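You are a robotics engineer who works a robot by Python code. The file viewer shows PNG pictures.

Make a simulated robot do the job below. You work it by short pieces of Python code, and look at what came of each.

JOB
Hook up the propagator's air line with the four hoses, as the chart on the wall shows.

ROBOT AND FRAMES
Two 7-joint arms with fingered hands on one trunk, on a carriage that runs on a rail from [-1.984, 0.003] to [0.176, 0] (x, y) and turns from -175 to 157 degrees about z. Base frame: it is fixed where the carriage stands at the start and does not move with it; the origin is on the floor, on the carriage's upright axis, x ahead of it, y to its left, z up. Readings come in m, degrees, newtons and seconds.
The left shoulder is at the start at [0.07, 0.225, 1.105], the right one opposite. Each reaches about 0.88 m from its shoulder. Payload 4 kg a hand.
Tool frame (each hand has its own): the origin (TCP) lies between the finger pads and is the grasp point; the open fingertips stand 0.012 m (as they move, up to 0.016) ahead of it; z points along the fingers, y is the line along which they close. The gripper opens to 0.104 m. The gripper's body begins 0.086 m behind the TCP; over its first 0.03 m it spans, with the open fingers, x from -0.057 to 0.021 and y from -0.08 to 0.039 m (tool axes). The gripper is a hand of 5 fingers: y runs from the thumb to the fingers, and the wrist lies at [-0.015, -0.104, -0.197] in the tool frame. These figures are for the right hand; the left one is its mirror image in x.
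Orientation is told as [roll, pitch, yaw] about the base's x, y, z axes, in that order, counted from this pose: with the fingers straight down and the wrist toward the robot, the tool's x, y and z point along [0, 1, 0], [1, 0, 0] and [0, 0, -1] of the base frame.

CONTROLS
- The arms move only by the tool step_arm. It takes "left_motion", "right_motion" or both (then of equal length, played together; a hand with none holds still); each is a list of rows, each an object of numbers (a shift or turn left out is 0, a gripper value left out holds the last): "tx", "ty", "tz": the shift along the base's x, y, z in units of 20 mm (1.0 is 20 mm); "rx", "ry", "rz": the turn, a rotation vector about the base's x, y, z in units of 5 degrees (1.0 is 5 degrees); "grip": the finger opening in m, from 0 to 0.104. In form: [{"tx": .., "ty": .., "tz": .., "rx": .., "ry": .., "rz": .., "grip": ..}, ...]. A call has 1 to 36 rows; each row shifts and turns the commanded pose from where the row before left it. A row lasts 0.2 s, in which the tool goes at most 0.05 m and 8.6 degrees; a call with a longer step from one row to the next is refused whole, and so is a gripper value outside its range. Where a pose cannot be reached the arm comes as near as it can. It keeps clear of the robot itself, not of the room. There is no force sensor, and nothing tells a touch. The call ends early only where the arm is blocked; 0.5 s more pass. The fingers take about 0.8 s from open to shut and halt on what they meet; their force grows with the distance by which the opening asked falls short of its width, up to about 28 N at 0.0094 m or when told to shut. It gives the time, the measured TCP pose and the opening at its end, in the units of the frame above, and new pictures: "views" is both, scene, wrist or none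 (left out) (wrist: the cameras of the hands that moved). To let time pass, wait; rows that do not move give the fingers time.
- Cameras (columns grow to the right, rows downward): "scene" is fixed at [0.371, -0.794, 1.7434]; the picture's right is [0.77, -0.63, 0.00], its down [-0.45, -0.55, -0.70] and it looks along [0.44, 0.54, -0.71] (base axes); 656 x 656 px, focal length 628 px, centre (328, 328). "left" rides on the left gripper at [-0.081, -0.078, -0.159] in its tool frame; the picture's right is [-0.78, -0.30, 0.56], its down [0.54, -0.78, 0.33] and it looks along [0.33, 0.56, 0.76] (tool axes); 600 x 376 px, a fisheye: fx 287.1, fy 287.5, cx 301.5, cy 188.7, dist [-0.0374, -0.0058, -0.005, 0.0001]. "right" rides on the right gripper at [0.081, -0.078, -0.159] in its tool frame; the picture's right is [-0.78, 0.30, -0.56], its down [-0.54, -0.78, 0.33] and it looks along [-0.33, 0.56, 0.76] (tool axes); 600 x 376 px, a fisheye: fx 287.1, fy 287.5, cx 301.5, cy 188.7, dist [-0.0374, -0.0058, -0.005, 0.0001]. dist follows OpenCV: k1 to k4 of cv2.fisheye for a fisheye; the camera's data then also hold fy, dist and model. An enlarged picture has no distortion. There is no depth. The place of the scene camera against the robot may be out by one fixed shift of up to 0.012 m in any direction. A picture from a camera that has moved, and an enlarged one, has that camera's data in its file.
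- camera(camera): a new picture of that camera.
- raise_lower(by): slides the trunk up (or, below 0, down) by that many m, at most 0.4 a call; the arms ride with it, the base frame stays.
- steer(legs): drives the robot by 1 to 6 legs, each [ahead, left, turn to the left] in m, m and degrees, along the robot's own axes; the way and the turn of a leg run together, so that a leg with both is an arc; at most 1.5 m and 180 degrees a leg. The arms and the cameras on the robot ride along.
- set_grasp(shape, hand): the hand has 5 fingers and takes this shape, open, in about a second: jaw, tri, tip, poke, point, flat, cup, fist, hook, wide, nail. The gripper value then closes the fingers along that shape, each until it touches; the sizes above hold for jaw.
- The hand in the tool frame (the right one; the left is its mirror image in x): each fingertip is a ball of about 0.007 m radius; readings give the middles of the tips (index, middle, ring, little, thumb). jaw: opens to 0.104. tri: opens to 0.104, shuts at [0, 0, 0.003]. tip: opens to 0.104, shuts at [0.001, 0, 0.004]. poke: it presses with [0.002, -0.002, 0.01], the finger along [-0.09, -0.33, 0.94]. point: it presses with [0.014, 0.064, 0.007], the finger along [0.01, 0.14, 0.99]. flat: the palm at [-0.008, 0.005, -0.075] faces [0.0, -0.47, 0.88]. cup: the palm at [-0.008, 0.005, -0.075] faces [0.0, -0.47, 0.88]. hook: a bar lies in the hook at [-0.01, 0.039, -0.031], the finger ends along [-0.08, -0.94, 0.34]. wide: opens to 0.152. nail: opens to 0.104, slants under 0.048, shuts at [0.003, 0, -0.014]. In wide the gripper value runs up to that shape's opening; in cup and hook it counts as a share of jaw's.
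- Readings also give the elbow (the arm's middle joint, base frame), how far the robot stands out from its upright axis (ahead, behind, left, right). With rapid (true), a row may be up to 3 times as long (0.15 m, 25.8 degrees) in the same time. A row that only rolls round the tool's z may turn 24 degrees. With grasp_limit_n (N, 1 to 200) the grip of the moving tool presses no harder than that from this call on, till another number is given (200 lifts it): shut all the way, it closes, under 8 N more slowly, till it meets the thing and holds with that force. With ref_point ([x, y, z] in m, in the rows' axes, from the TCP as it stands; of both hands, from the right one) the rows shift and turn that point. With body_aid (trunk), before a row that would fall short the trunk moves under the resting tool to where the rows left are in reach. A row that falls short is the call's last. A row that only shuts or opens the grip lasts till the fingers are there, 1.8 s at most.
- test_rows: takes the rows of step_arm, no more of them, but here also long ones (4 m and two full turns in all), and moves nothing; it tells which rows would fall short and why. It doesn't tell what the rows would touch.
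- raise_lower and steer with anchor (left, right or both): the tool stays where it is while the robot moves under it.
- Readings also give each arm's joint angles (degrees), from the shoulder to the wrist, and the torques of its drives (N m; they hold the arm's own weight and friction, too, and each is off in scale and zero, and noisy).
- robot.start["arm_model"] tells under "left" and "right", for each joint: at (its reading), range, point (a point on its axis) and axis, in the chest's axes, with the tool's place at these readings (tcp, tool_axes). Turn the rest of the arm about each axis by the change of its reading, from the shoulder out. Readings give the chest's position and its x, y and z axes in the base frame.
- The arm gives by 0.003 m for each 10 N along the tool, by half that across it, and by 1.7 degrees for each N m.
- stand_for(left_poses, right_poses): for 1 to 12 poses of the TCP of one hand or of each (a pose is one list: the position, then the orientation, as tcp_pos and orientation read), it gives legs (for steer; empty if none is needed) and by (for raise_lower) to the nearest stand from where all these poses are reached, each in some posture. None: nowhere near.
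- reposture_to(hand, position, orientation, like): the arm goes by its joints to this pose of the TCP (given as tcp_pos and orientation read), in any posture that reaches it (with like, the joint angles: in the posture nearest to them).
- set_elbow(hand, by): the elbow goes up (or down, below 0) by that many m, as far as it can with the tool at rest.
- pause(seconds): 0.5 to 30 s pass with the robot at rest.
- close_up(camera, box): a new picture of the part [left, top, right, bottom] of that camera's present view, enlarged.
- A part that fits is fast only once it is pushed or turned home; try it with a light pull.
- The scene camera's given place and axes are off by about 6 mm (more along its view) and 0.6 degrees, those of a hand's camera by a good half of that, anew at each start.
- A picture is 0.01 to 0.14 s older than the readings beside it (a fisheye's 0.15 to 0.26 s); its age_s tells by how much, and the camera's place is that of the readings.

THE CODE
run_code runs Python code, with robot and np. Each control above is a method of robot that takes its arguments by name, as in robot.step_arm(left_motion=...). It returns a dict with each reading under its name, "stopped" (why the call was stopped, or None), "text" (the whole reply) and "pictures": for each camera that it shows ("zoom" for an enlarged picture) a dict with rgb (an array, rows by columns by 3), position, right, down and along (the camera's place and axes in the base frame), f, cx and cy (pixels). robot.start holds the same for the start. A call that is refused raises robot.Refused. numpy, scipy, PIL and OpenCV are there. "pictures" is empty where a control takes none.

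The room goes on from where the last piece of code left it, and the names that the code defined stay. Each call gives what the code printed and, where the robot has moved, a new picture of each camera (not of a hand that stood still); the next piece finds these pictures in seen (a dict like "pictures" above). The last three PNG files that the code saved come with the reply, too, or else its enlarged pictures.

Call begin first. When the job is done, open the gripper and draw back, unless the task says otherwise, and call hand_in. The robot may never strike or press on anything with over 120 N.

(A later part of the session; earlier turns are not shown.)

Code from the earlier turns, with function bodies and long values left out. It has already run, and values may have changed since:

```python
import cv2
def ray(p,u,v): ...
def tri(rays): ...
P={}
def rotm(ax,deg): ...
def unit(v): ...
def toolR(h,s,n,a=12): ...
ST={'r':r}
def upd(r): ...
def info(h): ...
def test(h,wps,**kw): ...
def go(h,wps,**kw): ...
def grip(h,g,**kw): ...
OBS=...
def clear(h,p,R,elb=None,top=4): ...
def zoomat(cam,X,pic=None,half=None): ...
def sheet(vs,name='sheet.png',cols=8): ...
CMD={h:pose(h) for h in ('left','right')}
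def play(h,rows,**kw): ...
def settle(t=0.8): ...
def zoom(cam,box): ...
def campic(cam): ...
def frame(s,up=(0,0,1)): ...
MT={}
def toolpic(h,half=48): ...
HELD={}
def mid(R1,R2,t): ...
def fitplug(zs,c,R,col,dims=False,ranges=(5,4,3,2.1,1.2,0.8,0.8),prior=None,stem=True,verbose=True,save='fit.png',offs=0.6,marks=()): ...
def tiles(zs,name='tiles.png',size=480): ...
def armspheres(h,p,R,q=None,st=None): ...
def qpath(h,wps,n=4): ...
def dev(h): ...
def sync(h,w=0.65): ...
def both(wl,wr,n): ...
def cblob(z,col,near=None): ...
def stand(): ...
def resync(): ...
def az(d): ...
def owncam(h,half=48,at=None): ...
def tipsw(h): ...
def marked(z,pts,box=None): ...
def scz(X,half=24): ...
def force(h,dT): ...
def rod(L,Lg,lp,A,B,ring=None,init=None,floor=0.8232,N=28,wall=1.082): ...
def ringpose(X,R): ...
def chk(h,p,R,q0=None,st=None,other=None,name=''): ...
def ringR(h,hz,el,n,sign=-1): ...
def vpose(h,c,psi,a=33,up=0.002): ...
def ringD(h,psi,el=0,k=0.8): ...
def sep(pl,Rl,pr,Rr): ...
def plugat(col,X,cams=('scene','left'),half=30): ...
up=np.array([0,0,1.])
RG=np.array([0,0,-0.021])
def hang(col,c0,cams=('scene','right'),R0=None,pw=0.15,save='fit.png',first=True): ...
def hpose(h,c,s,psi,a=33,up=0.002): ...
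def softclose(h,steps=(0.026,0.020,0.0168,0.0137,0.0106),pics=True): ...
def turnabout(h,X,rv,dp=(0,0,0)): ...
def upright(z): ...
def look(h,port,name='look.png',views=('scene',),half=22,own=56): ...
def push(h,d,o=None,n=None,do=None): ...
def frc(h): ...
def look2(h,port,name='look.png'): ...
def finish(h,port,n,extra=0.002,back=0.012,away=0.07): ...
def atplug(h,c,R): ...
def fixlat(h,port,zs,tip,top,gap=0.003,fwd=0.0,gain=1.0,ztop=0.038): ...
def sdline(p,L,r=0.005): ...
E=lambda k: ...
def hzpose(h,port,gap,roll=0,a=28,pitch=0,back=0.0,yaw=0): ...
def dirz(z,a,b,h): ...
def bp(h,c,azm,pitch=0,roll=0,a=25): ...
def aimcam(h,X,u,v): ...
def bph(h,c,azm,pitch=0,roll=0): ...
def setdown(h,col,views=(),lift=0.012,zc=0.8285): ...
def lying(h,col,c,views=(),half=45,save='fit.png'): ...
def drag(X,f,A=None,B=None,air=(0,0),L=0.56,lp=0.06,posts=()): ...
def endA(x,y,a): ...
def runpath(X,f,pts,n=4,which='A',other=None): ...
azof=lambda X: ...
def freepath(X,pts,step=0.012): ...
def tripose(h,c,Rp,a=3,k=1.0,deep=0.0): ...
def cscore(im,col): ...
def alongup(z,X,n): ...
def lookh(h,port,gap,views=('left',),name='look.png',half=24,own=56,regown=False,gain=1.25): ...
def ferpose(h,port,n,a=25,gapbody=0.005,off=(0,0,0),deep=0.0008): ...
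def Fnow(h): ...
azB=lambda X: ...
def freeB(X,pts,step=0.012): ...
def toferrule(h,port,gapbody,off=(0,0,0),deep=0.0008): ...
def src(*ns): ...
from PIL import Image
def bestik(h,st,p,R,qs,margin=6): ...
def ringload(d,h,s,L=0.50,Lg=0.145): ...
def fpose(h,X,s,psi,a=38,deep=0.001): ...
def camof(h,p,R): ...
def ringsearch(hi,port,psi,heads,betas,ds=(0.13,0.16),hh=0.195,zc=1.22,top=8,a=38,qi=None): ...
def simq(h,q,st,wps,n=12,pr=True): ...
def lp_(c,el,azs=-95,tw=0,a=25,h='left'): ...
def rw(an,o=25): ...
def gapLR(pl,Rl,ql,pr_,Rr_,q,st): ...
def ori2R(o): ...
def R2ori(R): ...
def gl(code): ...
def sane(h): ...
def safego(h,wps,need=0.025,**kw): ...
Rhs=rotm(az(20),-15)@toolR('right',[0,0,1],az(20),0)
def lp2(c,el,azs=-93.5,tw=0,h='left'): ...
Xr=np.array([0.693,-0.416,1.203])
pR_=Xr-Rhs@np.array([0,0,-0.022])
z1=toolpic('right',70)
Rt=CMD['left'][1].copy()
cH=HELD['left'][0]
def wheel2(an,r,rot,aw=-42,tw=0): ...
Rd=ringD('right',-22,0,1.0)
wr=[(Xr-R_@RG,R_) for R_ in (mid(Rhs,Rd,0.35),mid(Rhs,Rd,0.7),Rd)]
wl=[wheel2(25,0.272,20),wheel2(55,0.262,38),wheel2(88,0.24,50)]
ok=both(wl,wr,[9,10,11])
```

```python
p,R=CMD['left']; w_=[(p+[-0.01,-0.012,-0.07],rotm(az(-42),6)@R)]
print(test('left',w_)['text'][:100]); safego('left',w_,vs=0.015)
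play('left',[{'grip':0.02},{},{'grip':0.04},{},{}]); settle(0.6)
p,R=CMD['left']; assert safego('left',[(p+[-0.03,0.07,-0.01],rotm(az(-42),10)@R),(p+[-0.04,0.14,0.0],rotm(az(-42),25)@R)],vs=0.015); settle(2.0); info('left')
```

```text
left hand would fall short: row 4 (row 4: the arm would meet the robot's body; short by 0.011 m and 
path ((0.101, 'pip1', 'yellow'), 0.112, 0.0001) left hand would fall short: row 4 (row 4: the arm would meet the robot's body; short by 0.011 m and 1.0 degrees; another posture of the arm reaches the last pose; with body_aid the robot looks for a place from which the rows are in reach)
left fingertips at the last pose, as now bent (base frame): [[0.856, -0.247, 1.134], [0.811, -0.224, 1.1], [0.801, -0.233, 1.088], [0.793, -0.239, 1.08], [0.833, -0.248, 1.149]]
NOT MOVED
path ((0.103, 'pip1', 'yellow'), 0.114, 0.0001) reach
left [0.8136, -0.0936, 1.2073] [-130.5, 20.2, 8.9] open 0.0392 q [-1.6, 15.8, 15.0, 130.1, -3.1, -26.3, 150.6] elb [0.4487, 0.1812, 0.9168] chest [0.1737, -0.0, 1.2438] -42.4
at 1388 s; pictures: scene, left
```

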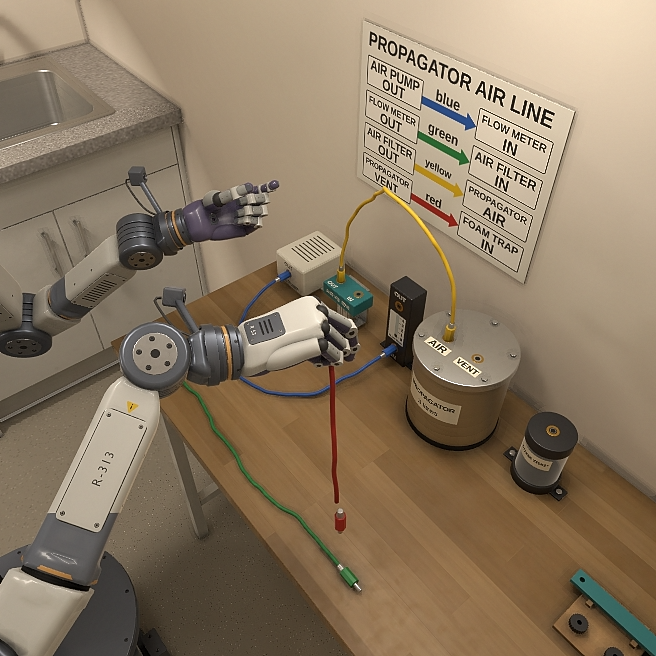

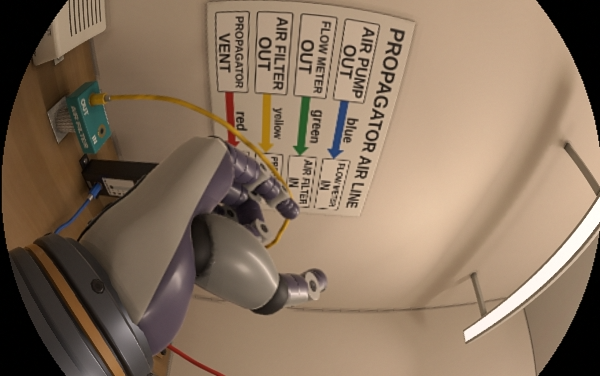

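```python
pA,RA=fpose('left',(0.80,-0.20,1.08),[0,0,-1],-25,a=38)
Rm=toolR('left',az(-115),az(-25)+[0,0,-0.2],20)
p,R=CMD['left']
w_=[(np.array([0.82,-0.12,1.18]),mid(R,Rm,0.5)),(np.array([0.82,-0.15,1.14]),Rm),(pA,RA)]
qpath('left',w_); assert safego('left',w_,vs=0.03,vr=7); settle(1.5); sync('left'); info('left'); pr_=campic('right')
Image.fromarray(pr_['rgb']).resize((1200,752),Image.LANCZOS).save('r.png')
```

```text
q [ -1.  17.  15. 123.  -8. -11.  95.] e 0.0000
  q [ -2.  24.   8. 121. -34.  -6.  64.] e 0.0000
  q [ 82.  73. -86. 119.  54. -33. -28.] e 0.0000
path ((0.103, 'fore0.3', 'table'), 0.151, 0.0) reach
left sync [2.1 2.2 0.4] [-0.13  0.17 -0.26]
left [0.8015, -0.1976, 1.0842] [51.9, -0.2, -115.3] open 0.0392 q [82.8, 73.4, -87.4, 118.3, 55.1, -31.7, -28.3] elb [0.6789, 0.2797, 1.2336] chest [0.1729, 0.0006, 1.2463] -42.4
at 1400 s; pictures: scene, left, r.png
```

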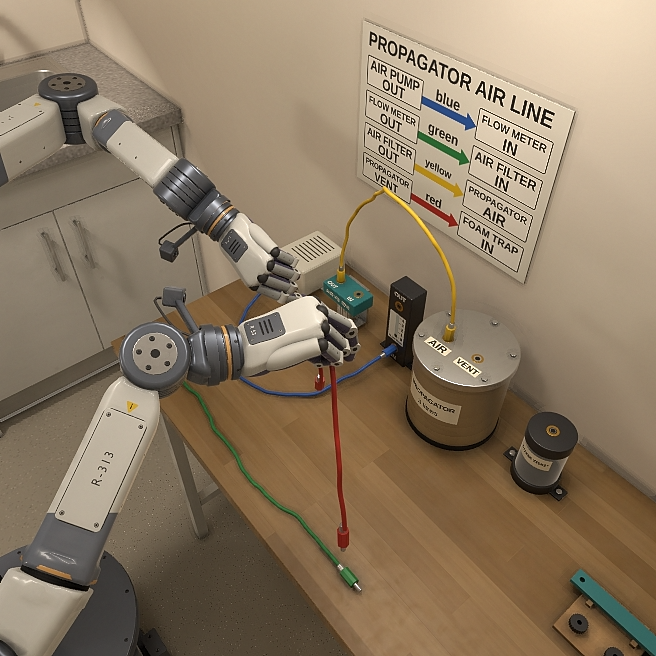

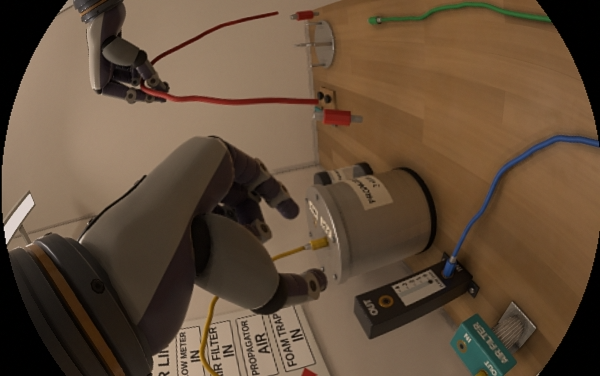

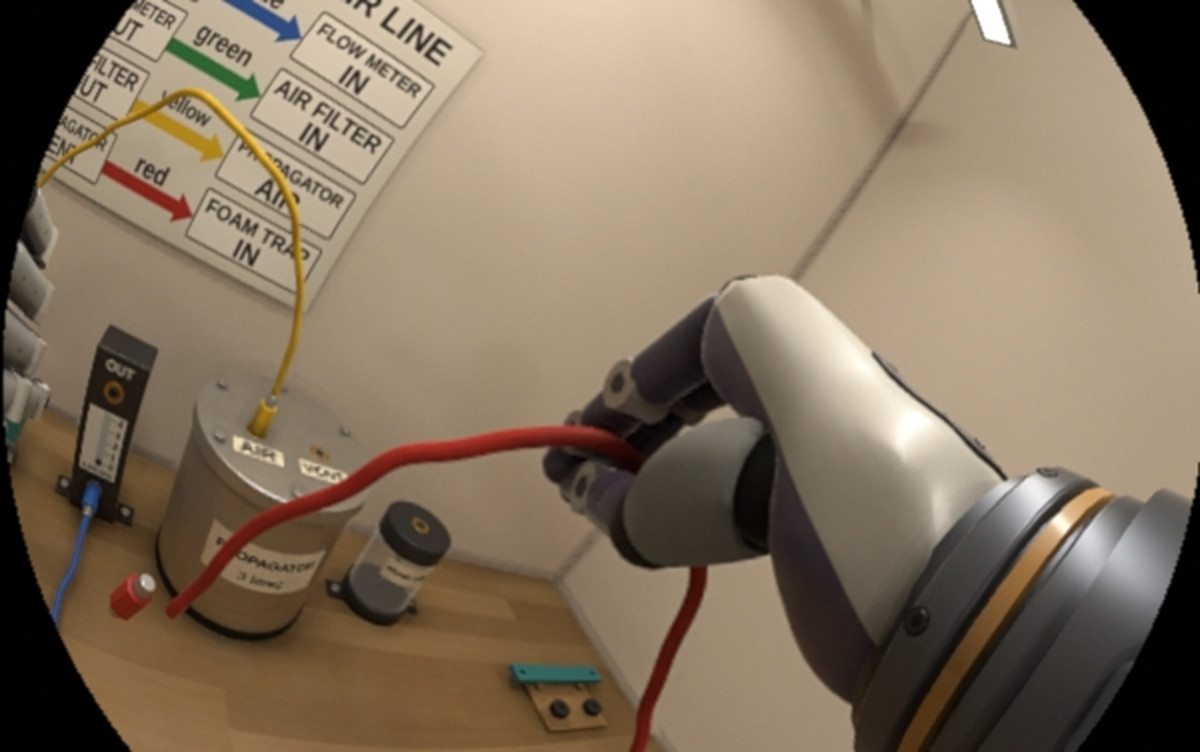

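```python
upd(robot.steer(legs=[[0,0,4.5]],anchor='right')); resync()
RrV=ringD('right',-28,0,1.15); XrV=P['VENT']+az(225)*0.14+[0,0,0.245]
pV,RV=fpose('left',P['VENT']+[0,0,0.046],[0,0,-1],-8,40)
qv=chk('left',pV,RV,name='L@VENT'); chk('right',XrV-RrV@RG,RrV,other=armspheres('left',pV,RV,qv),name='R@VENT')
X1=XrV+[-0.11,0,0.02]
assert safego('right',[(X1-RrV@RG,RrV)],n=22)
settle(25); a_=campic('right'); b_=campic('left'); settle(0.5); c_=campic('left')
sheet([cv2.resize(x['rgb'],(600,376)) for x in (a_,b_,c_)],'s.png',cols=3)
```

```text
left [0.8135, -0.1468, 1.0824] [52.0, -0.1, -110.8] open 0.0392 q [83.2, 73.4, -87.3, 118.4, 55.7, -32.0, -28.6] elb [0.6571, 0.3173, 1.2298] chest [0.1747, -0.0003, 1.2438] -37.8
right [0.7054, -0.4213, 1.1892] [-0.2, -45.2, -21.8] open 0.0 q [68.9, 25.8, -62.1, 105.2, 7.4, -62.4, 60.1] elb [0.2469, -0.5075, 1.1401] chest [0.1747, -0.0003, 1.2438] -37.8
stand [  0.175 -37.794   1.244] [0.1719, 0.0025, -37.8]
L@VENT [ 0.972 -0.437  1.049] q [ 83.   3. -75.  19.  74. -29. -63.] e 0.0002 other 0.096 [(0.01, 'thb2', 'yellow'), (0.02, 'thb', 'yellow')]
R@VENT [ 0.888 -0.543  1.232] q [ 86.  -1. -64.  35.   8. -27.  56.] e 0.0000 other 0.052 [(0.179, 'pip1', 'wall'), (0.197, 'cam', 'yellow')]
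path ((0.25, 'tcp', 'yellow'), 0.193, 0.0) reach
at 1436 s; pictures: scene, right, left, s.png
```

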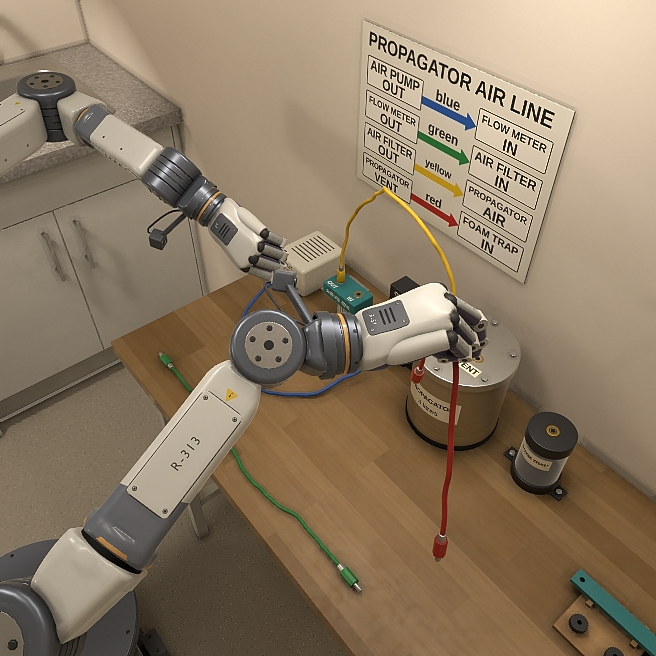

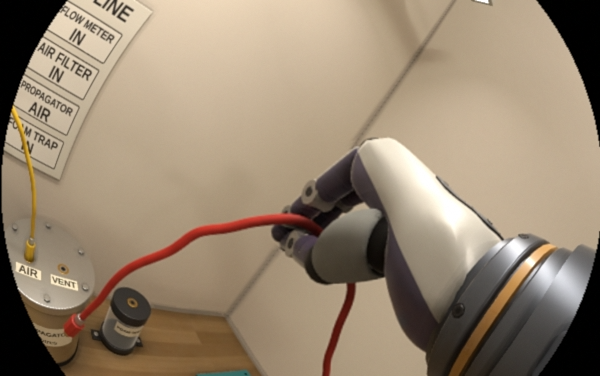

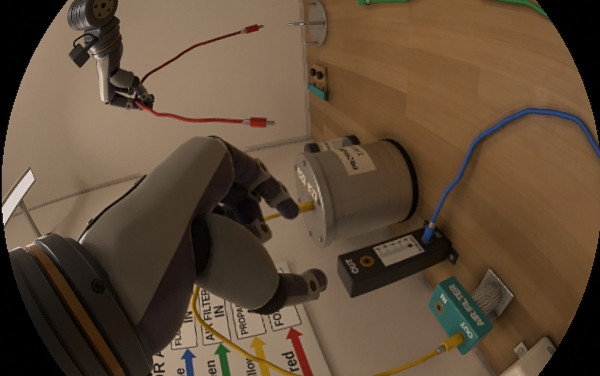

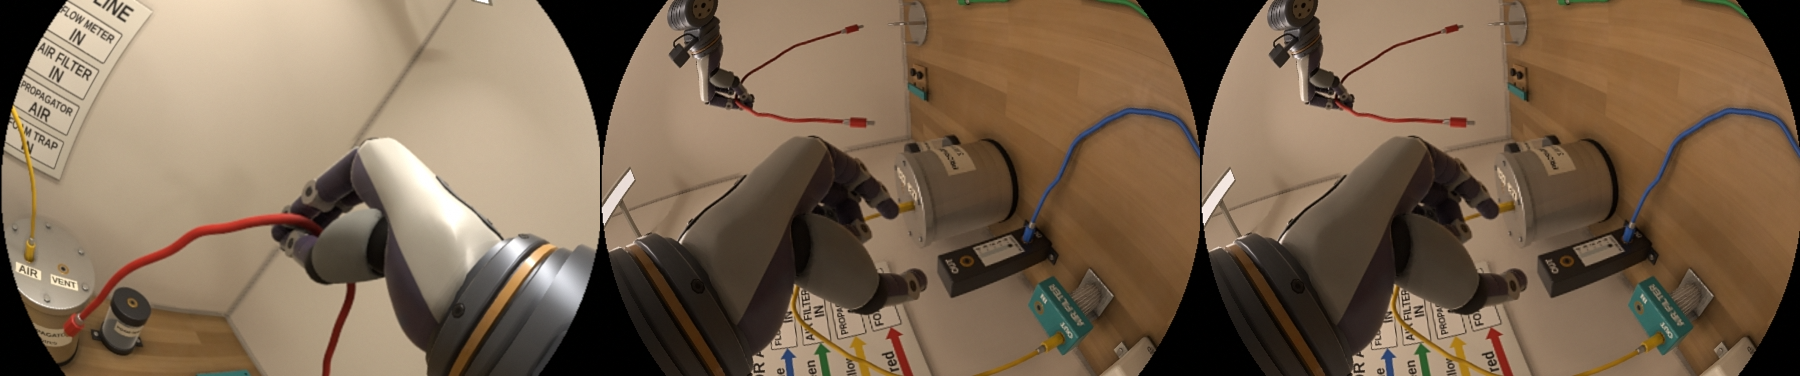

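```python
sync('right'); sync('left')
pS,pRr,pL=campic('scene'),campic('right'),campic('left')
c1,e1=tri([ray(pS,418,375),ray(pRr,73.5,326),ray(pL,258.5,122.5)]); print(c1,e1)
pA,RA=fpose('left',c1+[0,0,0.018],[0,0,-1],-12,40)
assert safego('left',[(pA-az(-12)*0.10+[0,0.05,0],RA),(pA-az(-12)*0.055,RA)],vs=0.02); settle(1.0); sync('left'); info('left')
c1,R1,zs=hang('r',c1,cams=('scene','left','right'),pw=0.3)
tiles([upright(z) for z in zs],size=500)
```

```text
right sync [-0.4  1.  -0.8] [-0.16  0.19  0.09]
left sync [-0.   0.1 -0. ] [ 0. -0.  0.]
[ 0.832  -0.4358  1.0635] [0.0006770222452014804, 0.0012966707150315203, 0.000628770473259791]
path ((0.131, 'tcp', 'prop'), 0.028, 0.0) reach
left sync [-0.7 -2.   1.7] [ 0.14  0.1  -0.  ]
left [0.7765, -0.4259, 1.086] [49.9, 0.1, -102.0] open 0.0392 q [83.2, 22.0, -83.6, 83.3, 37.0, -52.6, -5.8] elb [0.6887, 0.025, 1.2101] chest [0.1745, 0.0, 1.2452] -37.8
blob [ 0.8402 -0.4485  1.0696] [0.0184 0.0173 0.0308]
plug r c [ 0.8419 -0.4469  1.0623] s [ 0.2675  0.424  -0.8653] up [ 0.961  -0.0522  0.2715] n 63 med 0.21 off [[-0.0, -0.0], [0.1, 0.2], [0.2, 0.1]] 
flat azimuth 41.9
at 1447 s; pictures: scene, left, fit.png, tiles.png
```

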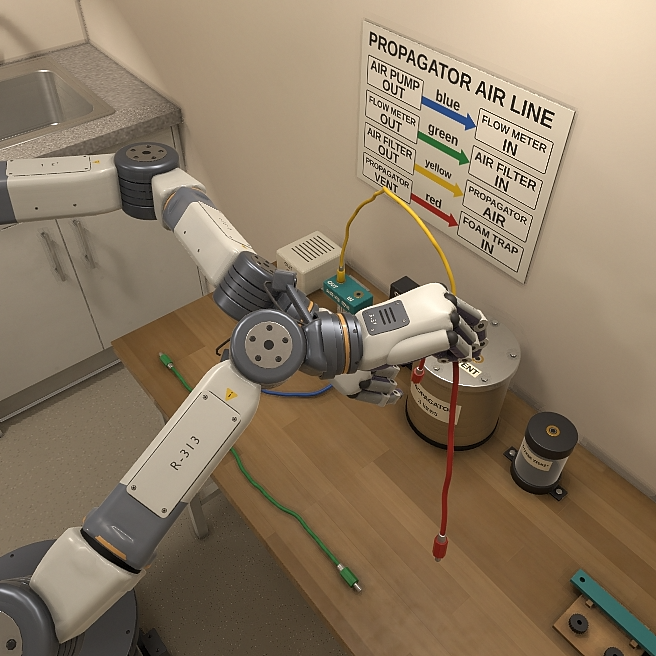

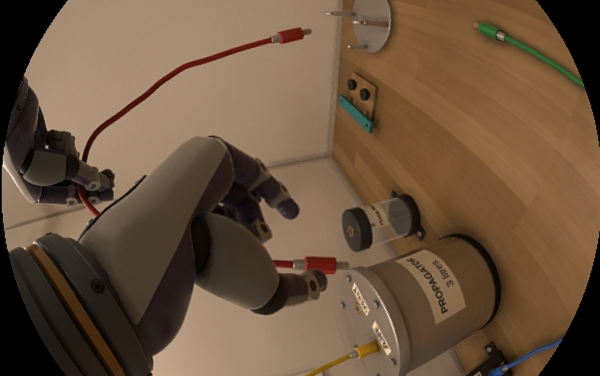

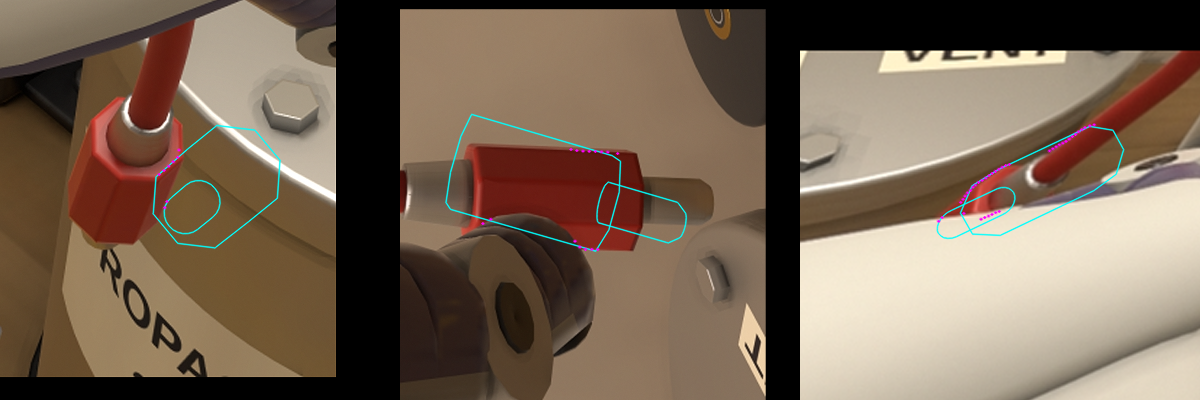

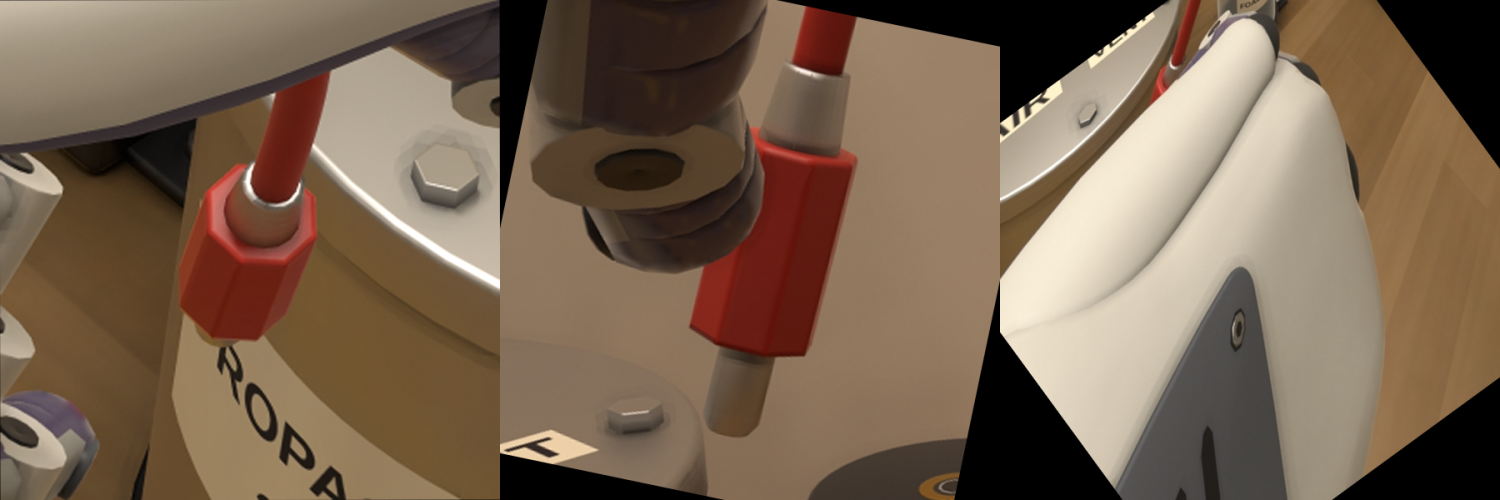

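```python
c1,R1,zs=hang('r',np.array([0.832,-0.4358,1.0635]),cams=('scene','left'),R0=frame(unit([0.03,0.2,-1]),[1,0,0]),first=False,pw=0.5)
```

```text
plug r c [ 0.8316 -0.4363  1.064 ] s [ 0.1727  0.228  -0.9582] up [0.9613 0.1731 0.2145] n 138 med 0.11 off [[-0.0, -0.2], [0.2, -0.5]] 
flat azimuth 10.2
at 1450 s; pictures: fit.png
```

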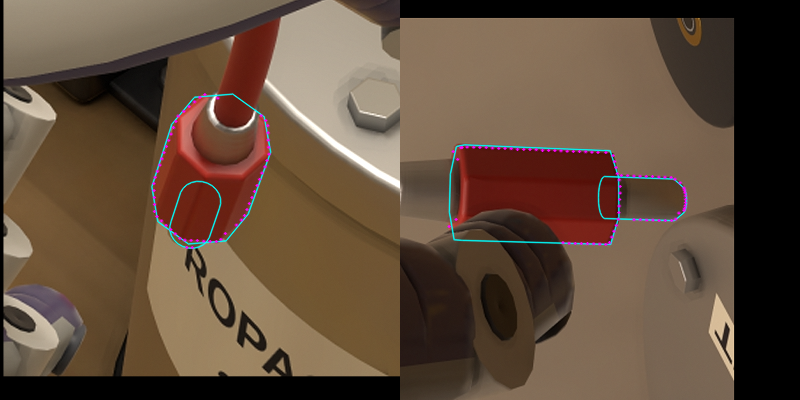

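```python
s1=R1[:,0].copy(); Xf=c1-s1*0.0185
pg,Rg=fpose('left',Xf,unit(s1*0.75+np.array([0,0,-0.25])),-10,38,deep=0.0015)
nn=unit(Rg[:,2]-s1*(Rg[:,2]@s1))
grip('left',0.028); print(sep(pg,Rg,*CMD['right']))
assert safego('left',[(pg-nn*0.03,Rg)],vs=0.008,vr=2.5); settle(0.8); sync('left')
go('left',[(pg,Rg)],vs=0.004); settle(1.0); dev('left')
HELD['left']=(Rg.T@(c1-pg),Rg.T@R1)
tiles([upright(owncam('left',60)),marked(scz(c1,24),tipsw('left'))],size=600)
```

```text
(0.008, np.float64(0.0), array([ 83.,  15., -83.,  69.,  36., -54., -20.]), array([ 78.,  20., -60.,  77.,  11., -47.,  54.]))
path ((0.112, 'tcp', 'prop'), 0.01, 0.0) reach
NOT MOVED
Traceback (most recent call last):
  File "code237", line 5, in <module>
    assert safego('left',[(pg-nn*0.03,Rg)],vs=0.008,vr=2.5); settle(0.8); sync('left')
           ~~~~~~^^^^^^^^^^^^^^^^^^^^^^^^^^^^^^^^^^^^^^^^^^
AssertionError
at 1453 s; pictures: scene, left
```

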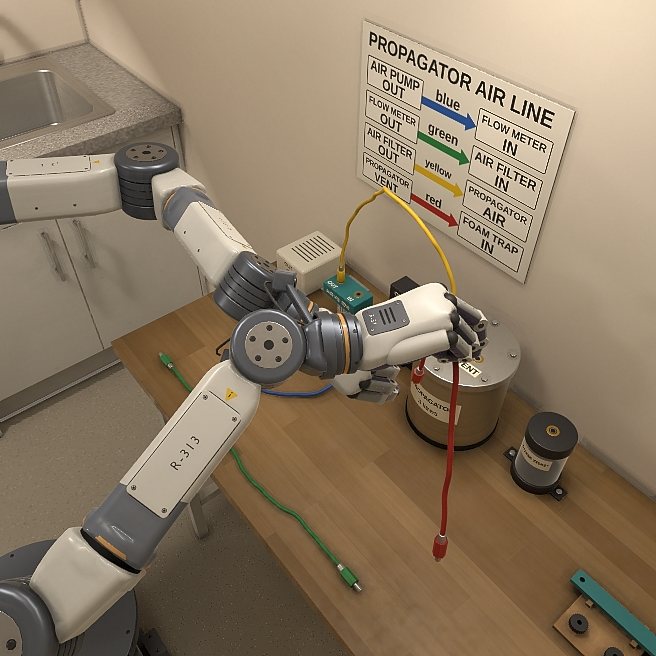

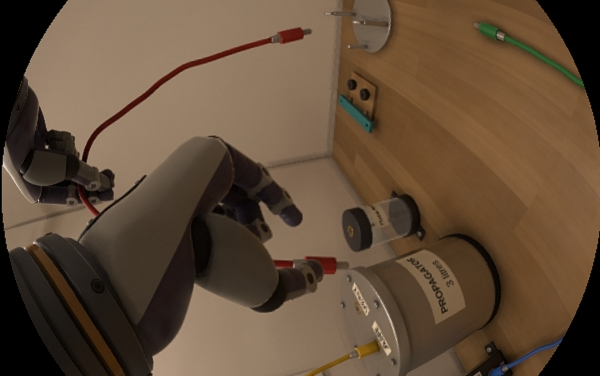

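```python
XrV=P['VENT']+az(228)*0.115+[0,0,0.051+0.175]
for psi_,k_,el_ in ((-28,1.15,0),(-28,0.6,0),(-20,0.6,0),(-15,0.8,0),(-15,1.15,0),(-20,0.9,15),(-28,0.9,20),(-10,1.0,10)):
    R_=ringD('right',psi_,el_,k_); o=''
    for a_ in (30,38):
        pg,Rg=fpose('left',Xf,unit(s1*0.5+np.array([0,0,-0.5])),-10,a_); x_=sep(pg,Rg,X1-R_@RG,R_)
        pV,RV=fpose('left',P['VENT']+[0,0,0.047],[0,0,-1],-10,a_); y_=sep(pV,RV,XrV-R_@RG,R_)
        o+=' | a%d pick %.3f vent %.3f e %.4f qL4 %d qR4 %d'%(a_,x_[0],y_[0],y_[1],y_[2][3],y_[3][3])
    print(psi_,k_,el_,o)
```

```text
-28 1.15 0  | a30 pick 0.032 vent 0.036 e 0.0002 qL4 34 qR4 20 | a38 pick 0.014 vent 0.025 e 0.0002 qL4 23 qR4 20
-28 0.6 0  | a30 pick 0.080 vent 0.074 e 0.0298 qL4 34 qR4 4 | a38 pick 0.057 vent 0.063 e 0.0298 qL4 23 qR4 4
-20 0.6 0  | a30 pick 0.081 vent 0.073 e 0.0197 qL4 34 qR4 4 | a38 pick 0.068 vent 0.069 e 0.0197 qL4 23 qR4 4
-15 0.8 0  | a30 pick 0.078 vent 0.073 e 0.0103 qL4 34 qR4 6 | a38 pick 0.062 vent 0.069 e 0.0103 qL4 23 qR4 6
-15 1.15 0  | a30 pick 0.056 vent 0.065 e 0.0003 qL4 34 qR4 12 | a38 pick 0.044 vent 0.060 e 0.0003 qL4 23 qR4 12
-20 0.9 15  | a30 pick 0.082 vent 0.073 e 0.0027 qL4 34 qR4 7 | a38 pick 0.069 vent 0.069 e 0.0027 qL4 23 qR4 7
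-28 0.9 20  | a30 pick 0.079 vent 0.074 e 0.0001 qL4 34 qR4 16 | a38 pick 0.060 vent 0.069 e 0.0001 qL4 23 qR4 16
-10 1.0 10  | a30 pick 0.081 vent 0.072 e 0.0179 qL4 34 qR4 9 | a38 pick 0.074 vent 0.068 e 0.0179 qL4 23 qR4 9
at 1453 s; pictures: none, as the robot has not moved
```

```python
RrV=ringD('right',-28,14,1.1)
assert safego('right',[(X1-RrV@RG,RrV)],n=16); settle(8); sync('right')
zs=[zoomat('scene',c1,half=24),zoomat('left',c1,half=36)]
cb1,e_=tri([ray(z,*cblob(z,'r')) for z in zs]); print(cb1,e_)
tiles([upright(z) for z in zs],size=500)
```

```text
path ((0.271, 'tcp', 'yellow'), 0.029, 0.0) reach
right sync [-0.2  0.4 -1.8] [-0.08 -0.14 -0.06]
[ 0.8301 -0.4344  1.055 ] [0.0017976487743857428, 0.001797648774385726]
at 1468 s; pictures: scene, right, tiles.png
```

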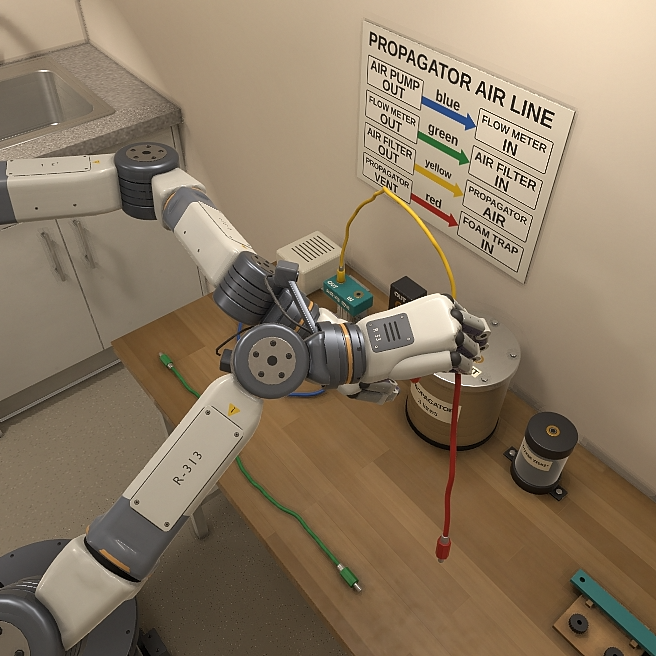

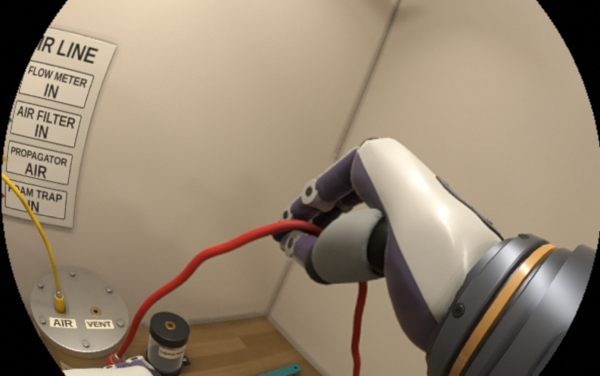

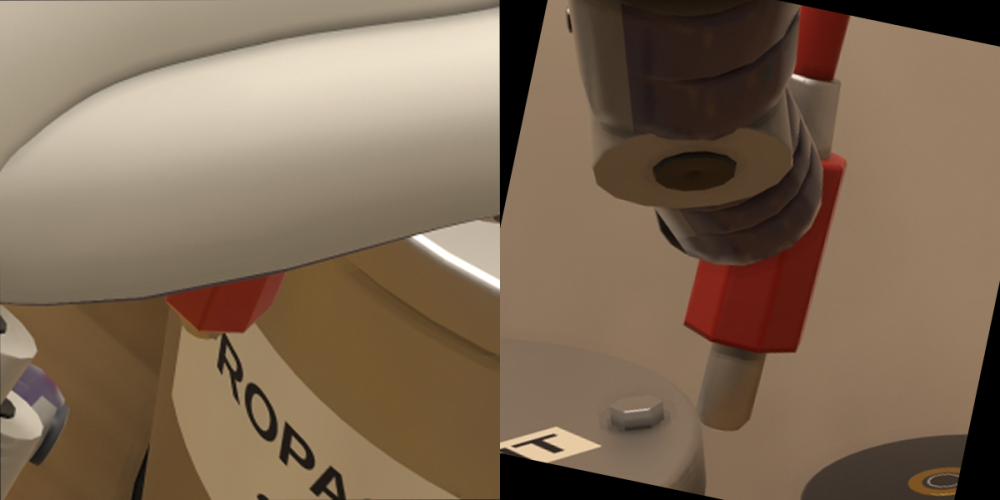

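```python
p,R=CMD['left']; go('left',[(p+[-0.03,0.012,0.0],R)],vs=0.01); settle(1.0); sync('left')
c1,R1,zs=hang('r',c1+[0,0.002,0.0005],cams=('left','right','scene'),R0=R1,first=False,pw=0.5)
```

```text
left sync [-0.1  0.5  0.1] [0.06 0.02 0.02]
plug r c [ 0.8306 -0.4338  1.0643] s [ 0.1596  0.2449 -0.9563] up [0.9805 0.0731 0.1824] n 171 med 0.11 off [[-0.3, -0.6], [-0.5, 0.4], [0.1, -0.2]] 
flat azimuth 4.3
at 1474 s; pictures: scene, left, fit.png
```

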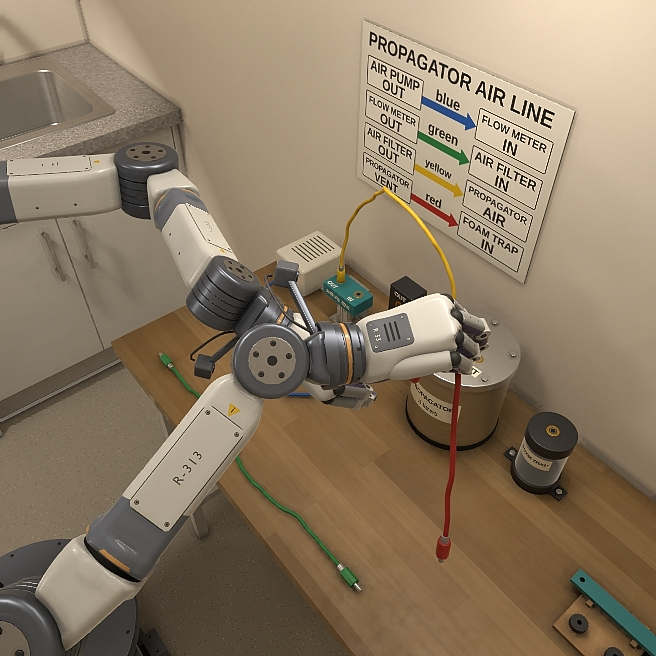

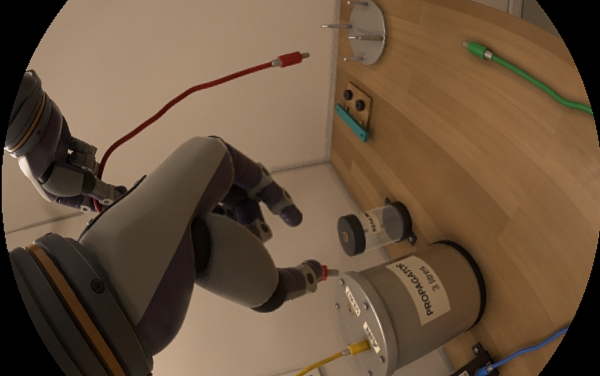

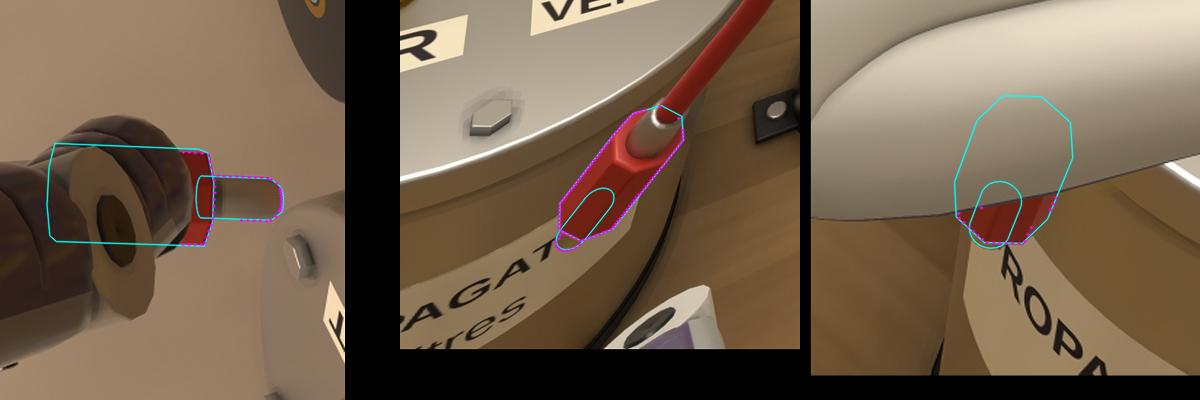

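```python
s1=R1[:,0].copy(); Xf=c1-s1*0.0185
pg,Rg=fpose('left',Xf,s1,-10,35,deep=0.0015)
nn=unit(Rg[:,2]-s1*(Rg[:,2]@s1)); print(sep(pg,Rg,*CMD['right']))
assert safego('left',[(pg-nn*0.03,Rg)],vs=0.008,vr=2.5); settle(0.8); sync('left')
go('left',[(pg,Rg)],vs=0.004); settle(1.0); dev('left')
HELD['left']=(Rg.T@(c1-pg),Rg.T@R1)
tiles([upright(owncam('left',60)),marked(scz(c1,24),tipsw('left'))],size=600)
```

```text
(0.03, np.float64(0.0), array([ 84.,  14., -85.,  69.,  33., -57., -22.]), array([ 75.,  20., -54.,  77.,  11., -46.,  63.]))
path ((0.113, 'tcp', 'prop'), 0.033, 0.0) reach
left sync [-1.8  0.4 -1. ] [-0.06  0.13 -0.05]
left dev [ 1.4 -1.5  0.4] [-0.05  0.17 -0.02]
at 1484 s; pictures: scene, left, tiles.png
```

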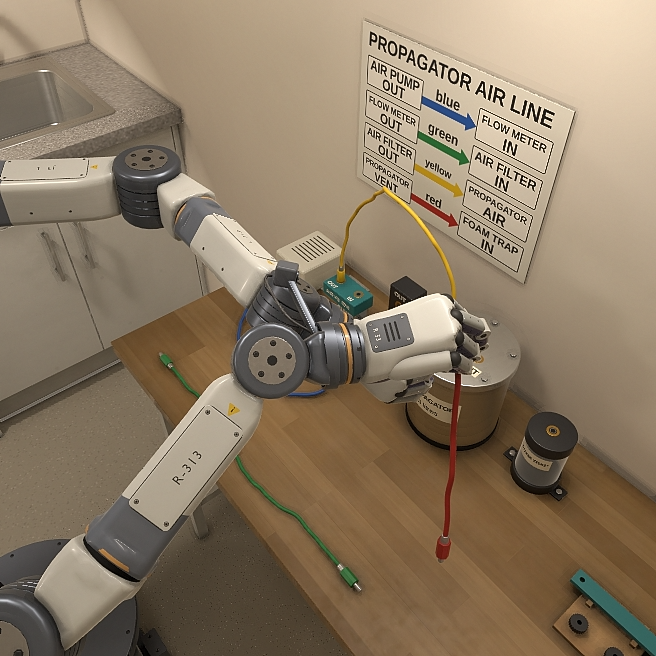

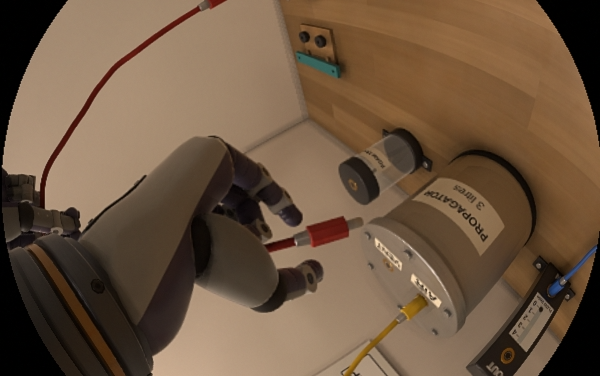

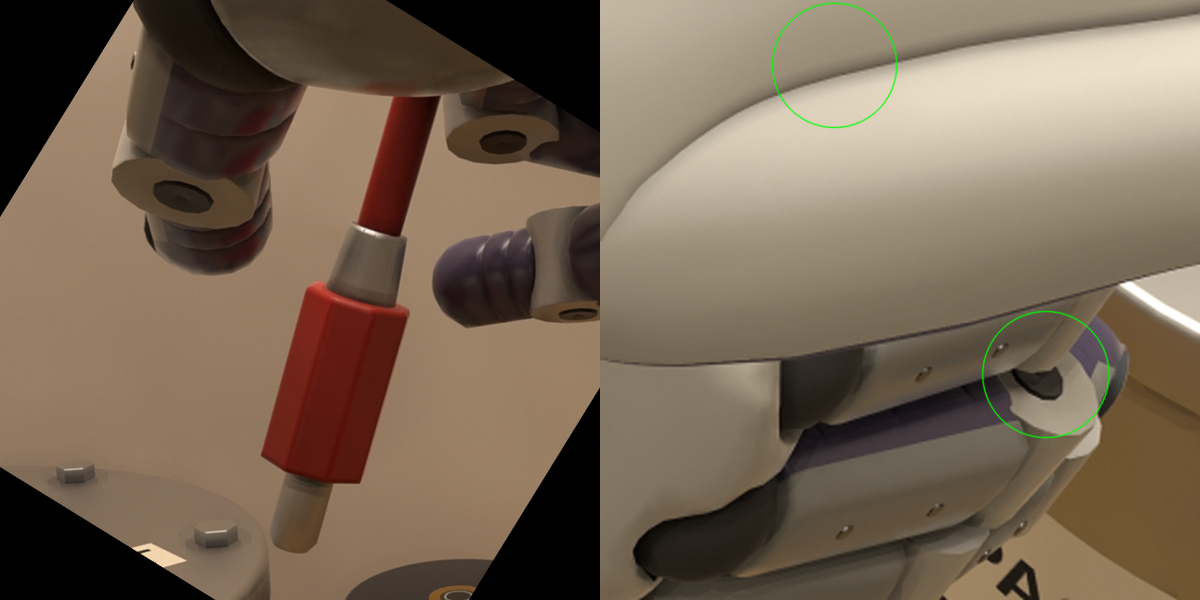

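```python
zs=softclose('left',(0.020,0.0145,0.0105,0.007,0.0035)); dev('left')
tiles(zs[1:],size=450)
```

```text
0.02 0.0189 [-0.0005, 0.0163, 0.0032] [0.0002, -0.0178, 0.0029]
0.0145 0.0133 [-0.0011, 0.0145, 0.0045] [0.0002, -0.0152, 0.0036]
0.0105 0.0103 [-0.0012, 0.0113, 0.0039] [-0.0002, -0.0128, 0.0031]
0.007 0.004 [-0.0009, 0.0095, 0.0049] [-0.0009, -0.0101, 0.002]
0.0035 0.0033 [-0.0009, 0.0095, 0.0049] [-0.0006, -0.0092, 0.0033]
left dev [ 1.4 -1.5  0.4] [-0.05  0.17 -0.02]
at 1498 s; pictures: scene, left, tiles.png
```

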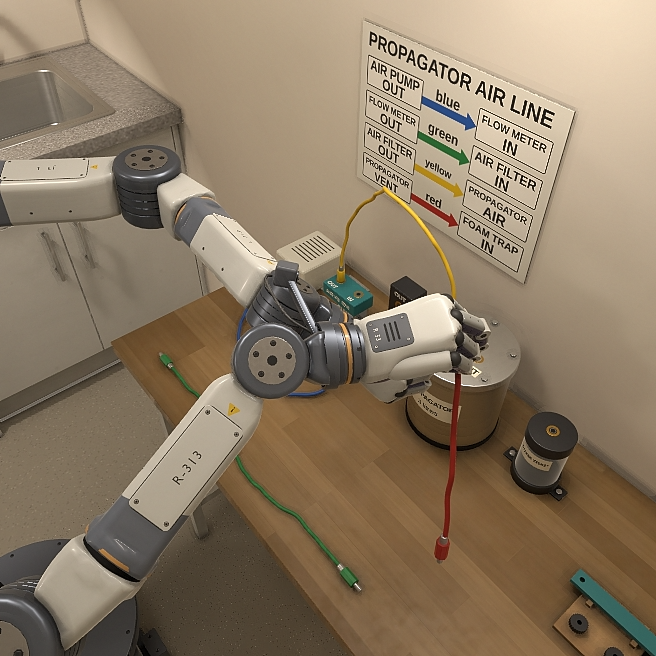

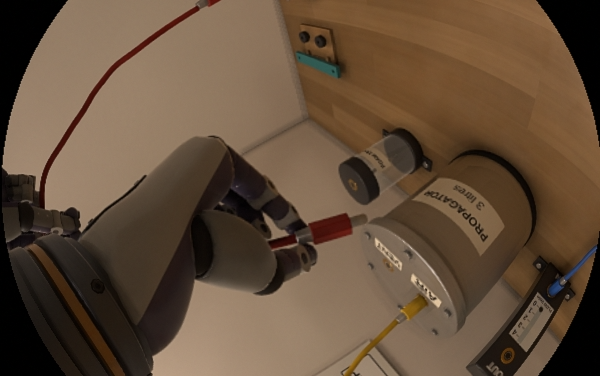

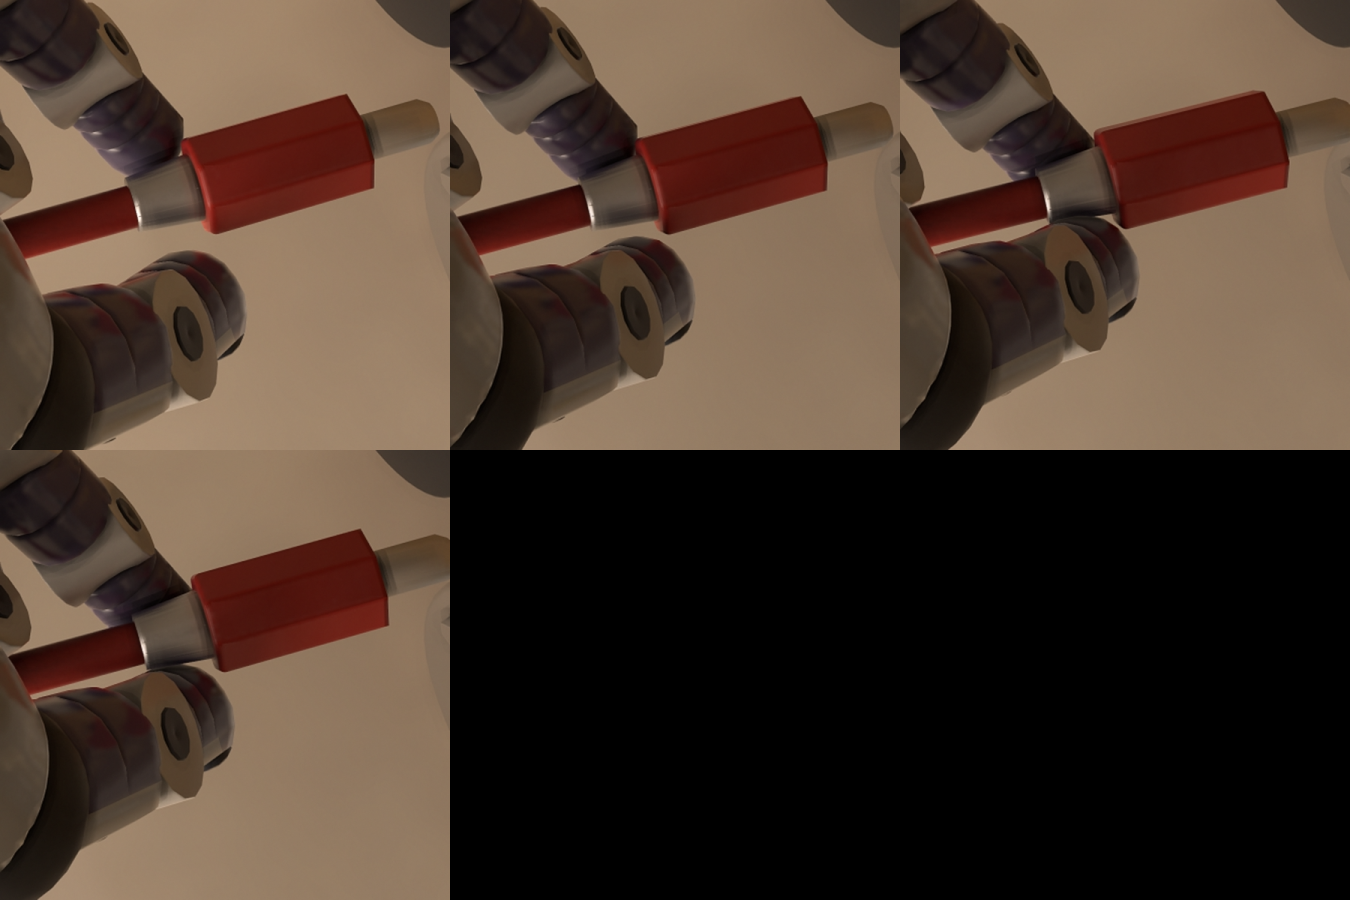

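```python
def owncam2(h,half=60,du=22,dv=-4):
    u,v=(288-du,243+dv) if h=='right' else (315+du,243+dv)
    z=dict(zoom(h,[u-half,v-half,u+half,v+half])); p,R=CMD[h]; Rc=R@MT[h][1]; z.update(position=p+R@MT[h][0],right=Rc[:,0],down=Rc[:,1],along=Rc[:,2]); return z
sync('left')
p,R=CMD['left']; cw=p+R@HELD['left'][0]
zs=[owncam2('left'),zoomat('right',cw,half=30)]
c_,R_,_=fitplug(zs[:1],cw-R[:,2]*0.003,R@HELD['left'][1],'r',offs=[0.3],save='fit.png',prior=lambda c,Rr:[(R.T@(c-Rr[:,0]*0.0185-p))[1]/0.001])
print('ferrule in tool',np.round(R.T@(c_-R_[:,0]*0.0185-p)*1000,1),'s',np.round(R.T@R_[:,0],3))
tiles([upright(z) for z in zs],size=600)
```

```text
left sync [ 1.4 -1.5  0.4] [-0.05  0.17 -0.02]
plug r c [ 0.8259 -0.4337  1.0629] s [ 0.129   0.2743 -0.9529] up [0.9729 0.1507 0.1751] n 108 med 0.04 off [[-0.0, -0.1]] 
ferrule in tool [-5.2  0.8 -1.3] s [-0.838 -0.025  0.545]
at 1501 s; pictures: fit.png, tiles.png
```

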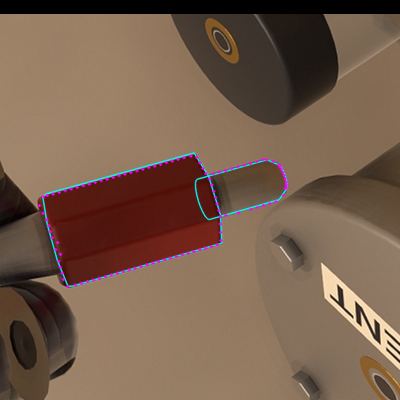

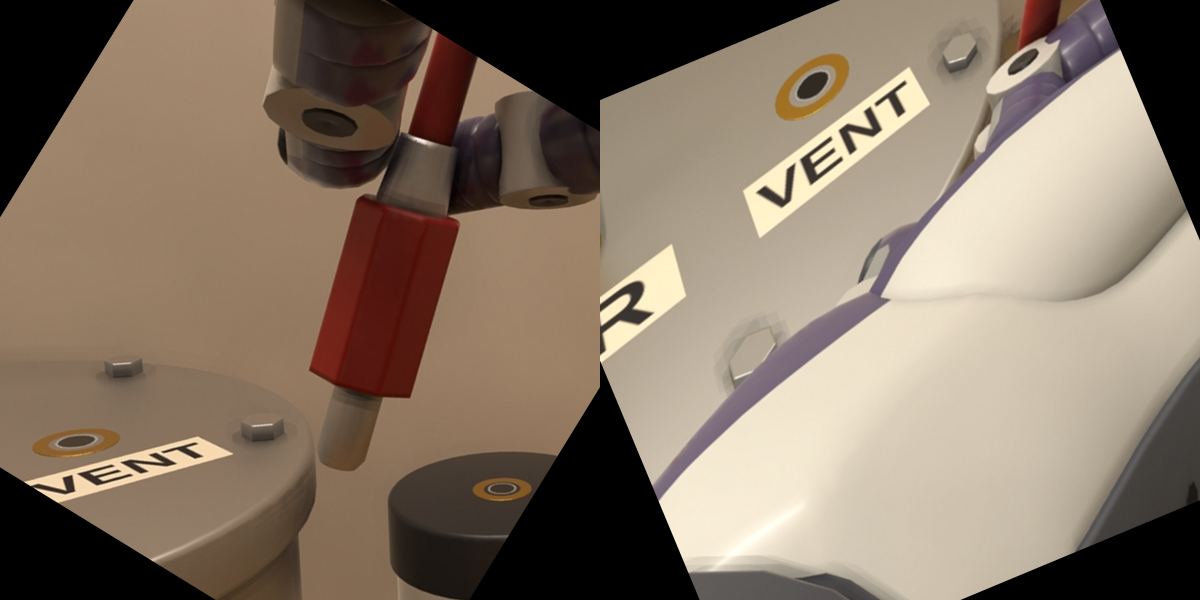

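```python
play('left',[{'grip':0.010},{},{'grip':0.017},{},{'grip':0.022},{},{}]); 
pg,Rg=fpose('left',c1-s1*0.0195,s1,-10,35,deep=0.0)
go('left',[(pg,Rg)],vs=0.002); settle(5); sync('left',1.0)
def ownfit(h,col,cw,Rw,save='fit.png',ypr=None,du=22):
    p,R=CMD[h]; z=owncam2(h,du=du)
    pr=(lambda c,Rr:[0.0]) if ypr is None else (lambda c,Rr:[(R.T@(c-Rr[:,0]*ypr-p))[1]/0.0007])
    c_,R_,_=fitplug([z],cw,Rw,col,offs=[0.1],save=save,prior=pr)
    print('ferrule in tool',np.round(R.T@(c_-R_[:,0]*0.0185-p)*1000,1),'centre',np.round(R.T@(c_-p)*1000,1),'s',np.round(R.T@R_[:,0],3)); return c_,R_
c_,R_=ownfit('left','r',c1,R1); print(c_-c1, ST['r']['left_fingertips'][0],ST['r']['left_fingertips'][4])
```

```text
left sync [-0.6  1.   0.4] [-0.08  0.2  -0.04]
plug r c [ 0.8337 -0.4367  1.0635] s [ 0.1595  0.2438 -0.9566] up [0.9737 0.1205 0.1931] n 106 med 0.04 off [[0.0, -0.0]] 
ferrule in tool [0.4 3.3 8.1] centre [-14.7   3.3  18.7] s [-0.817 -0.001  0.576]
[ 0.0031 -0.0028 -0.0009] [0.0003, 0.0169, 0.004] [0.0, -0.0194, 0.0023]
at 1512 s; pictures: scene, left, fit.png
```

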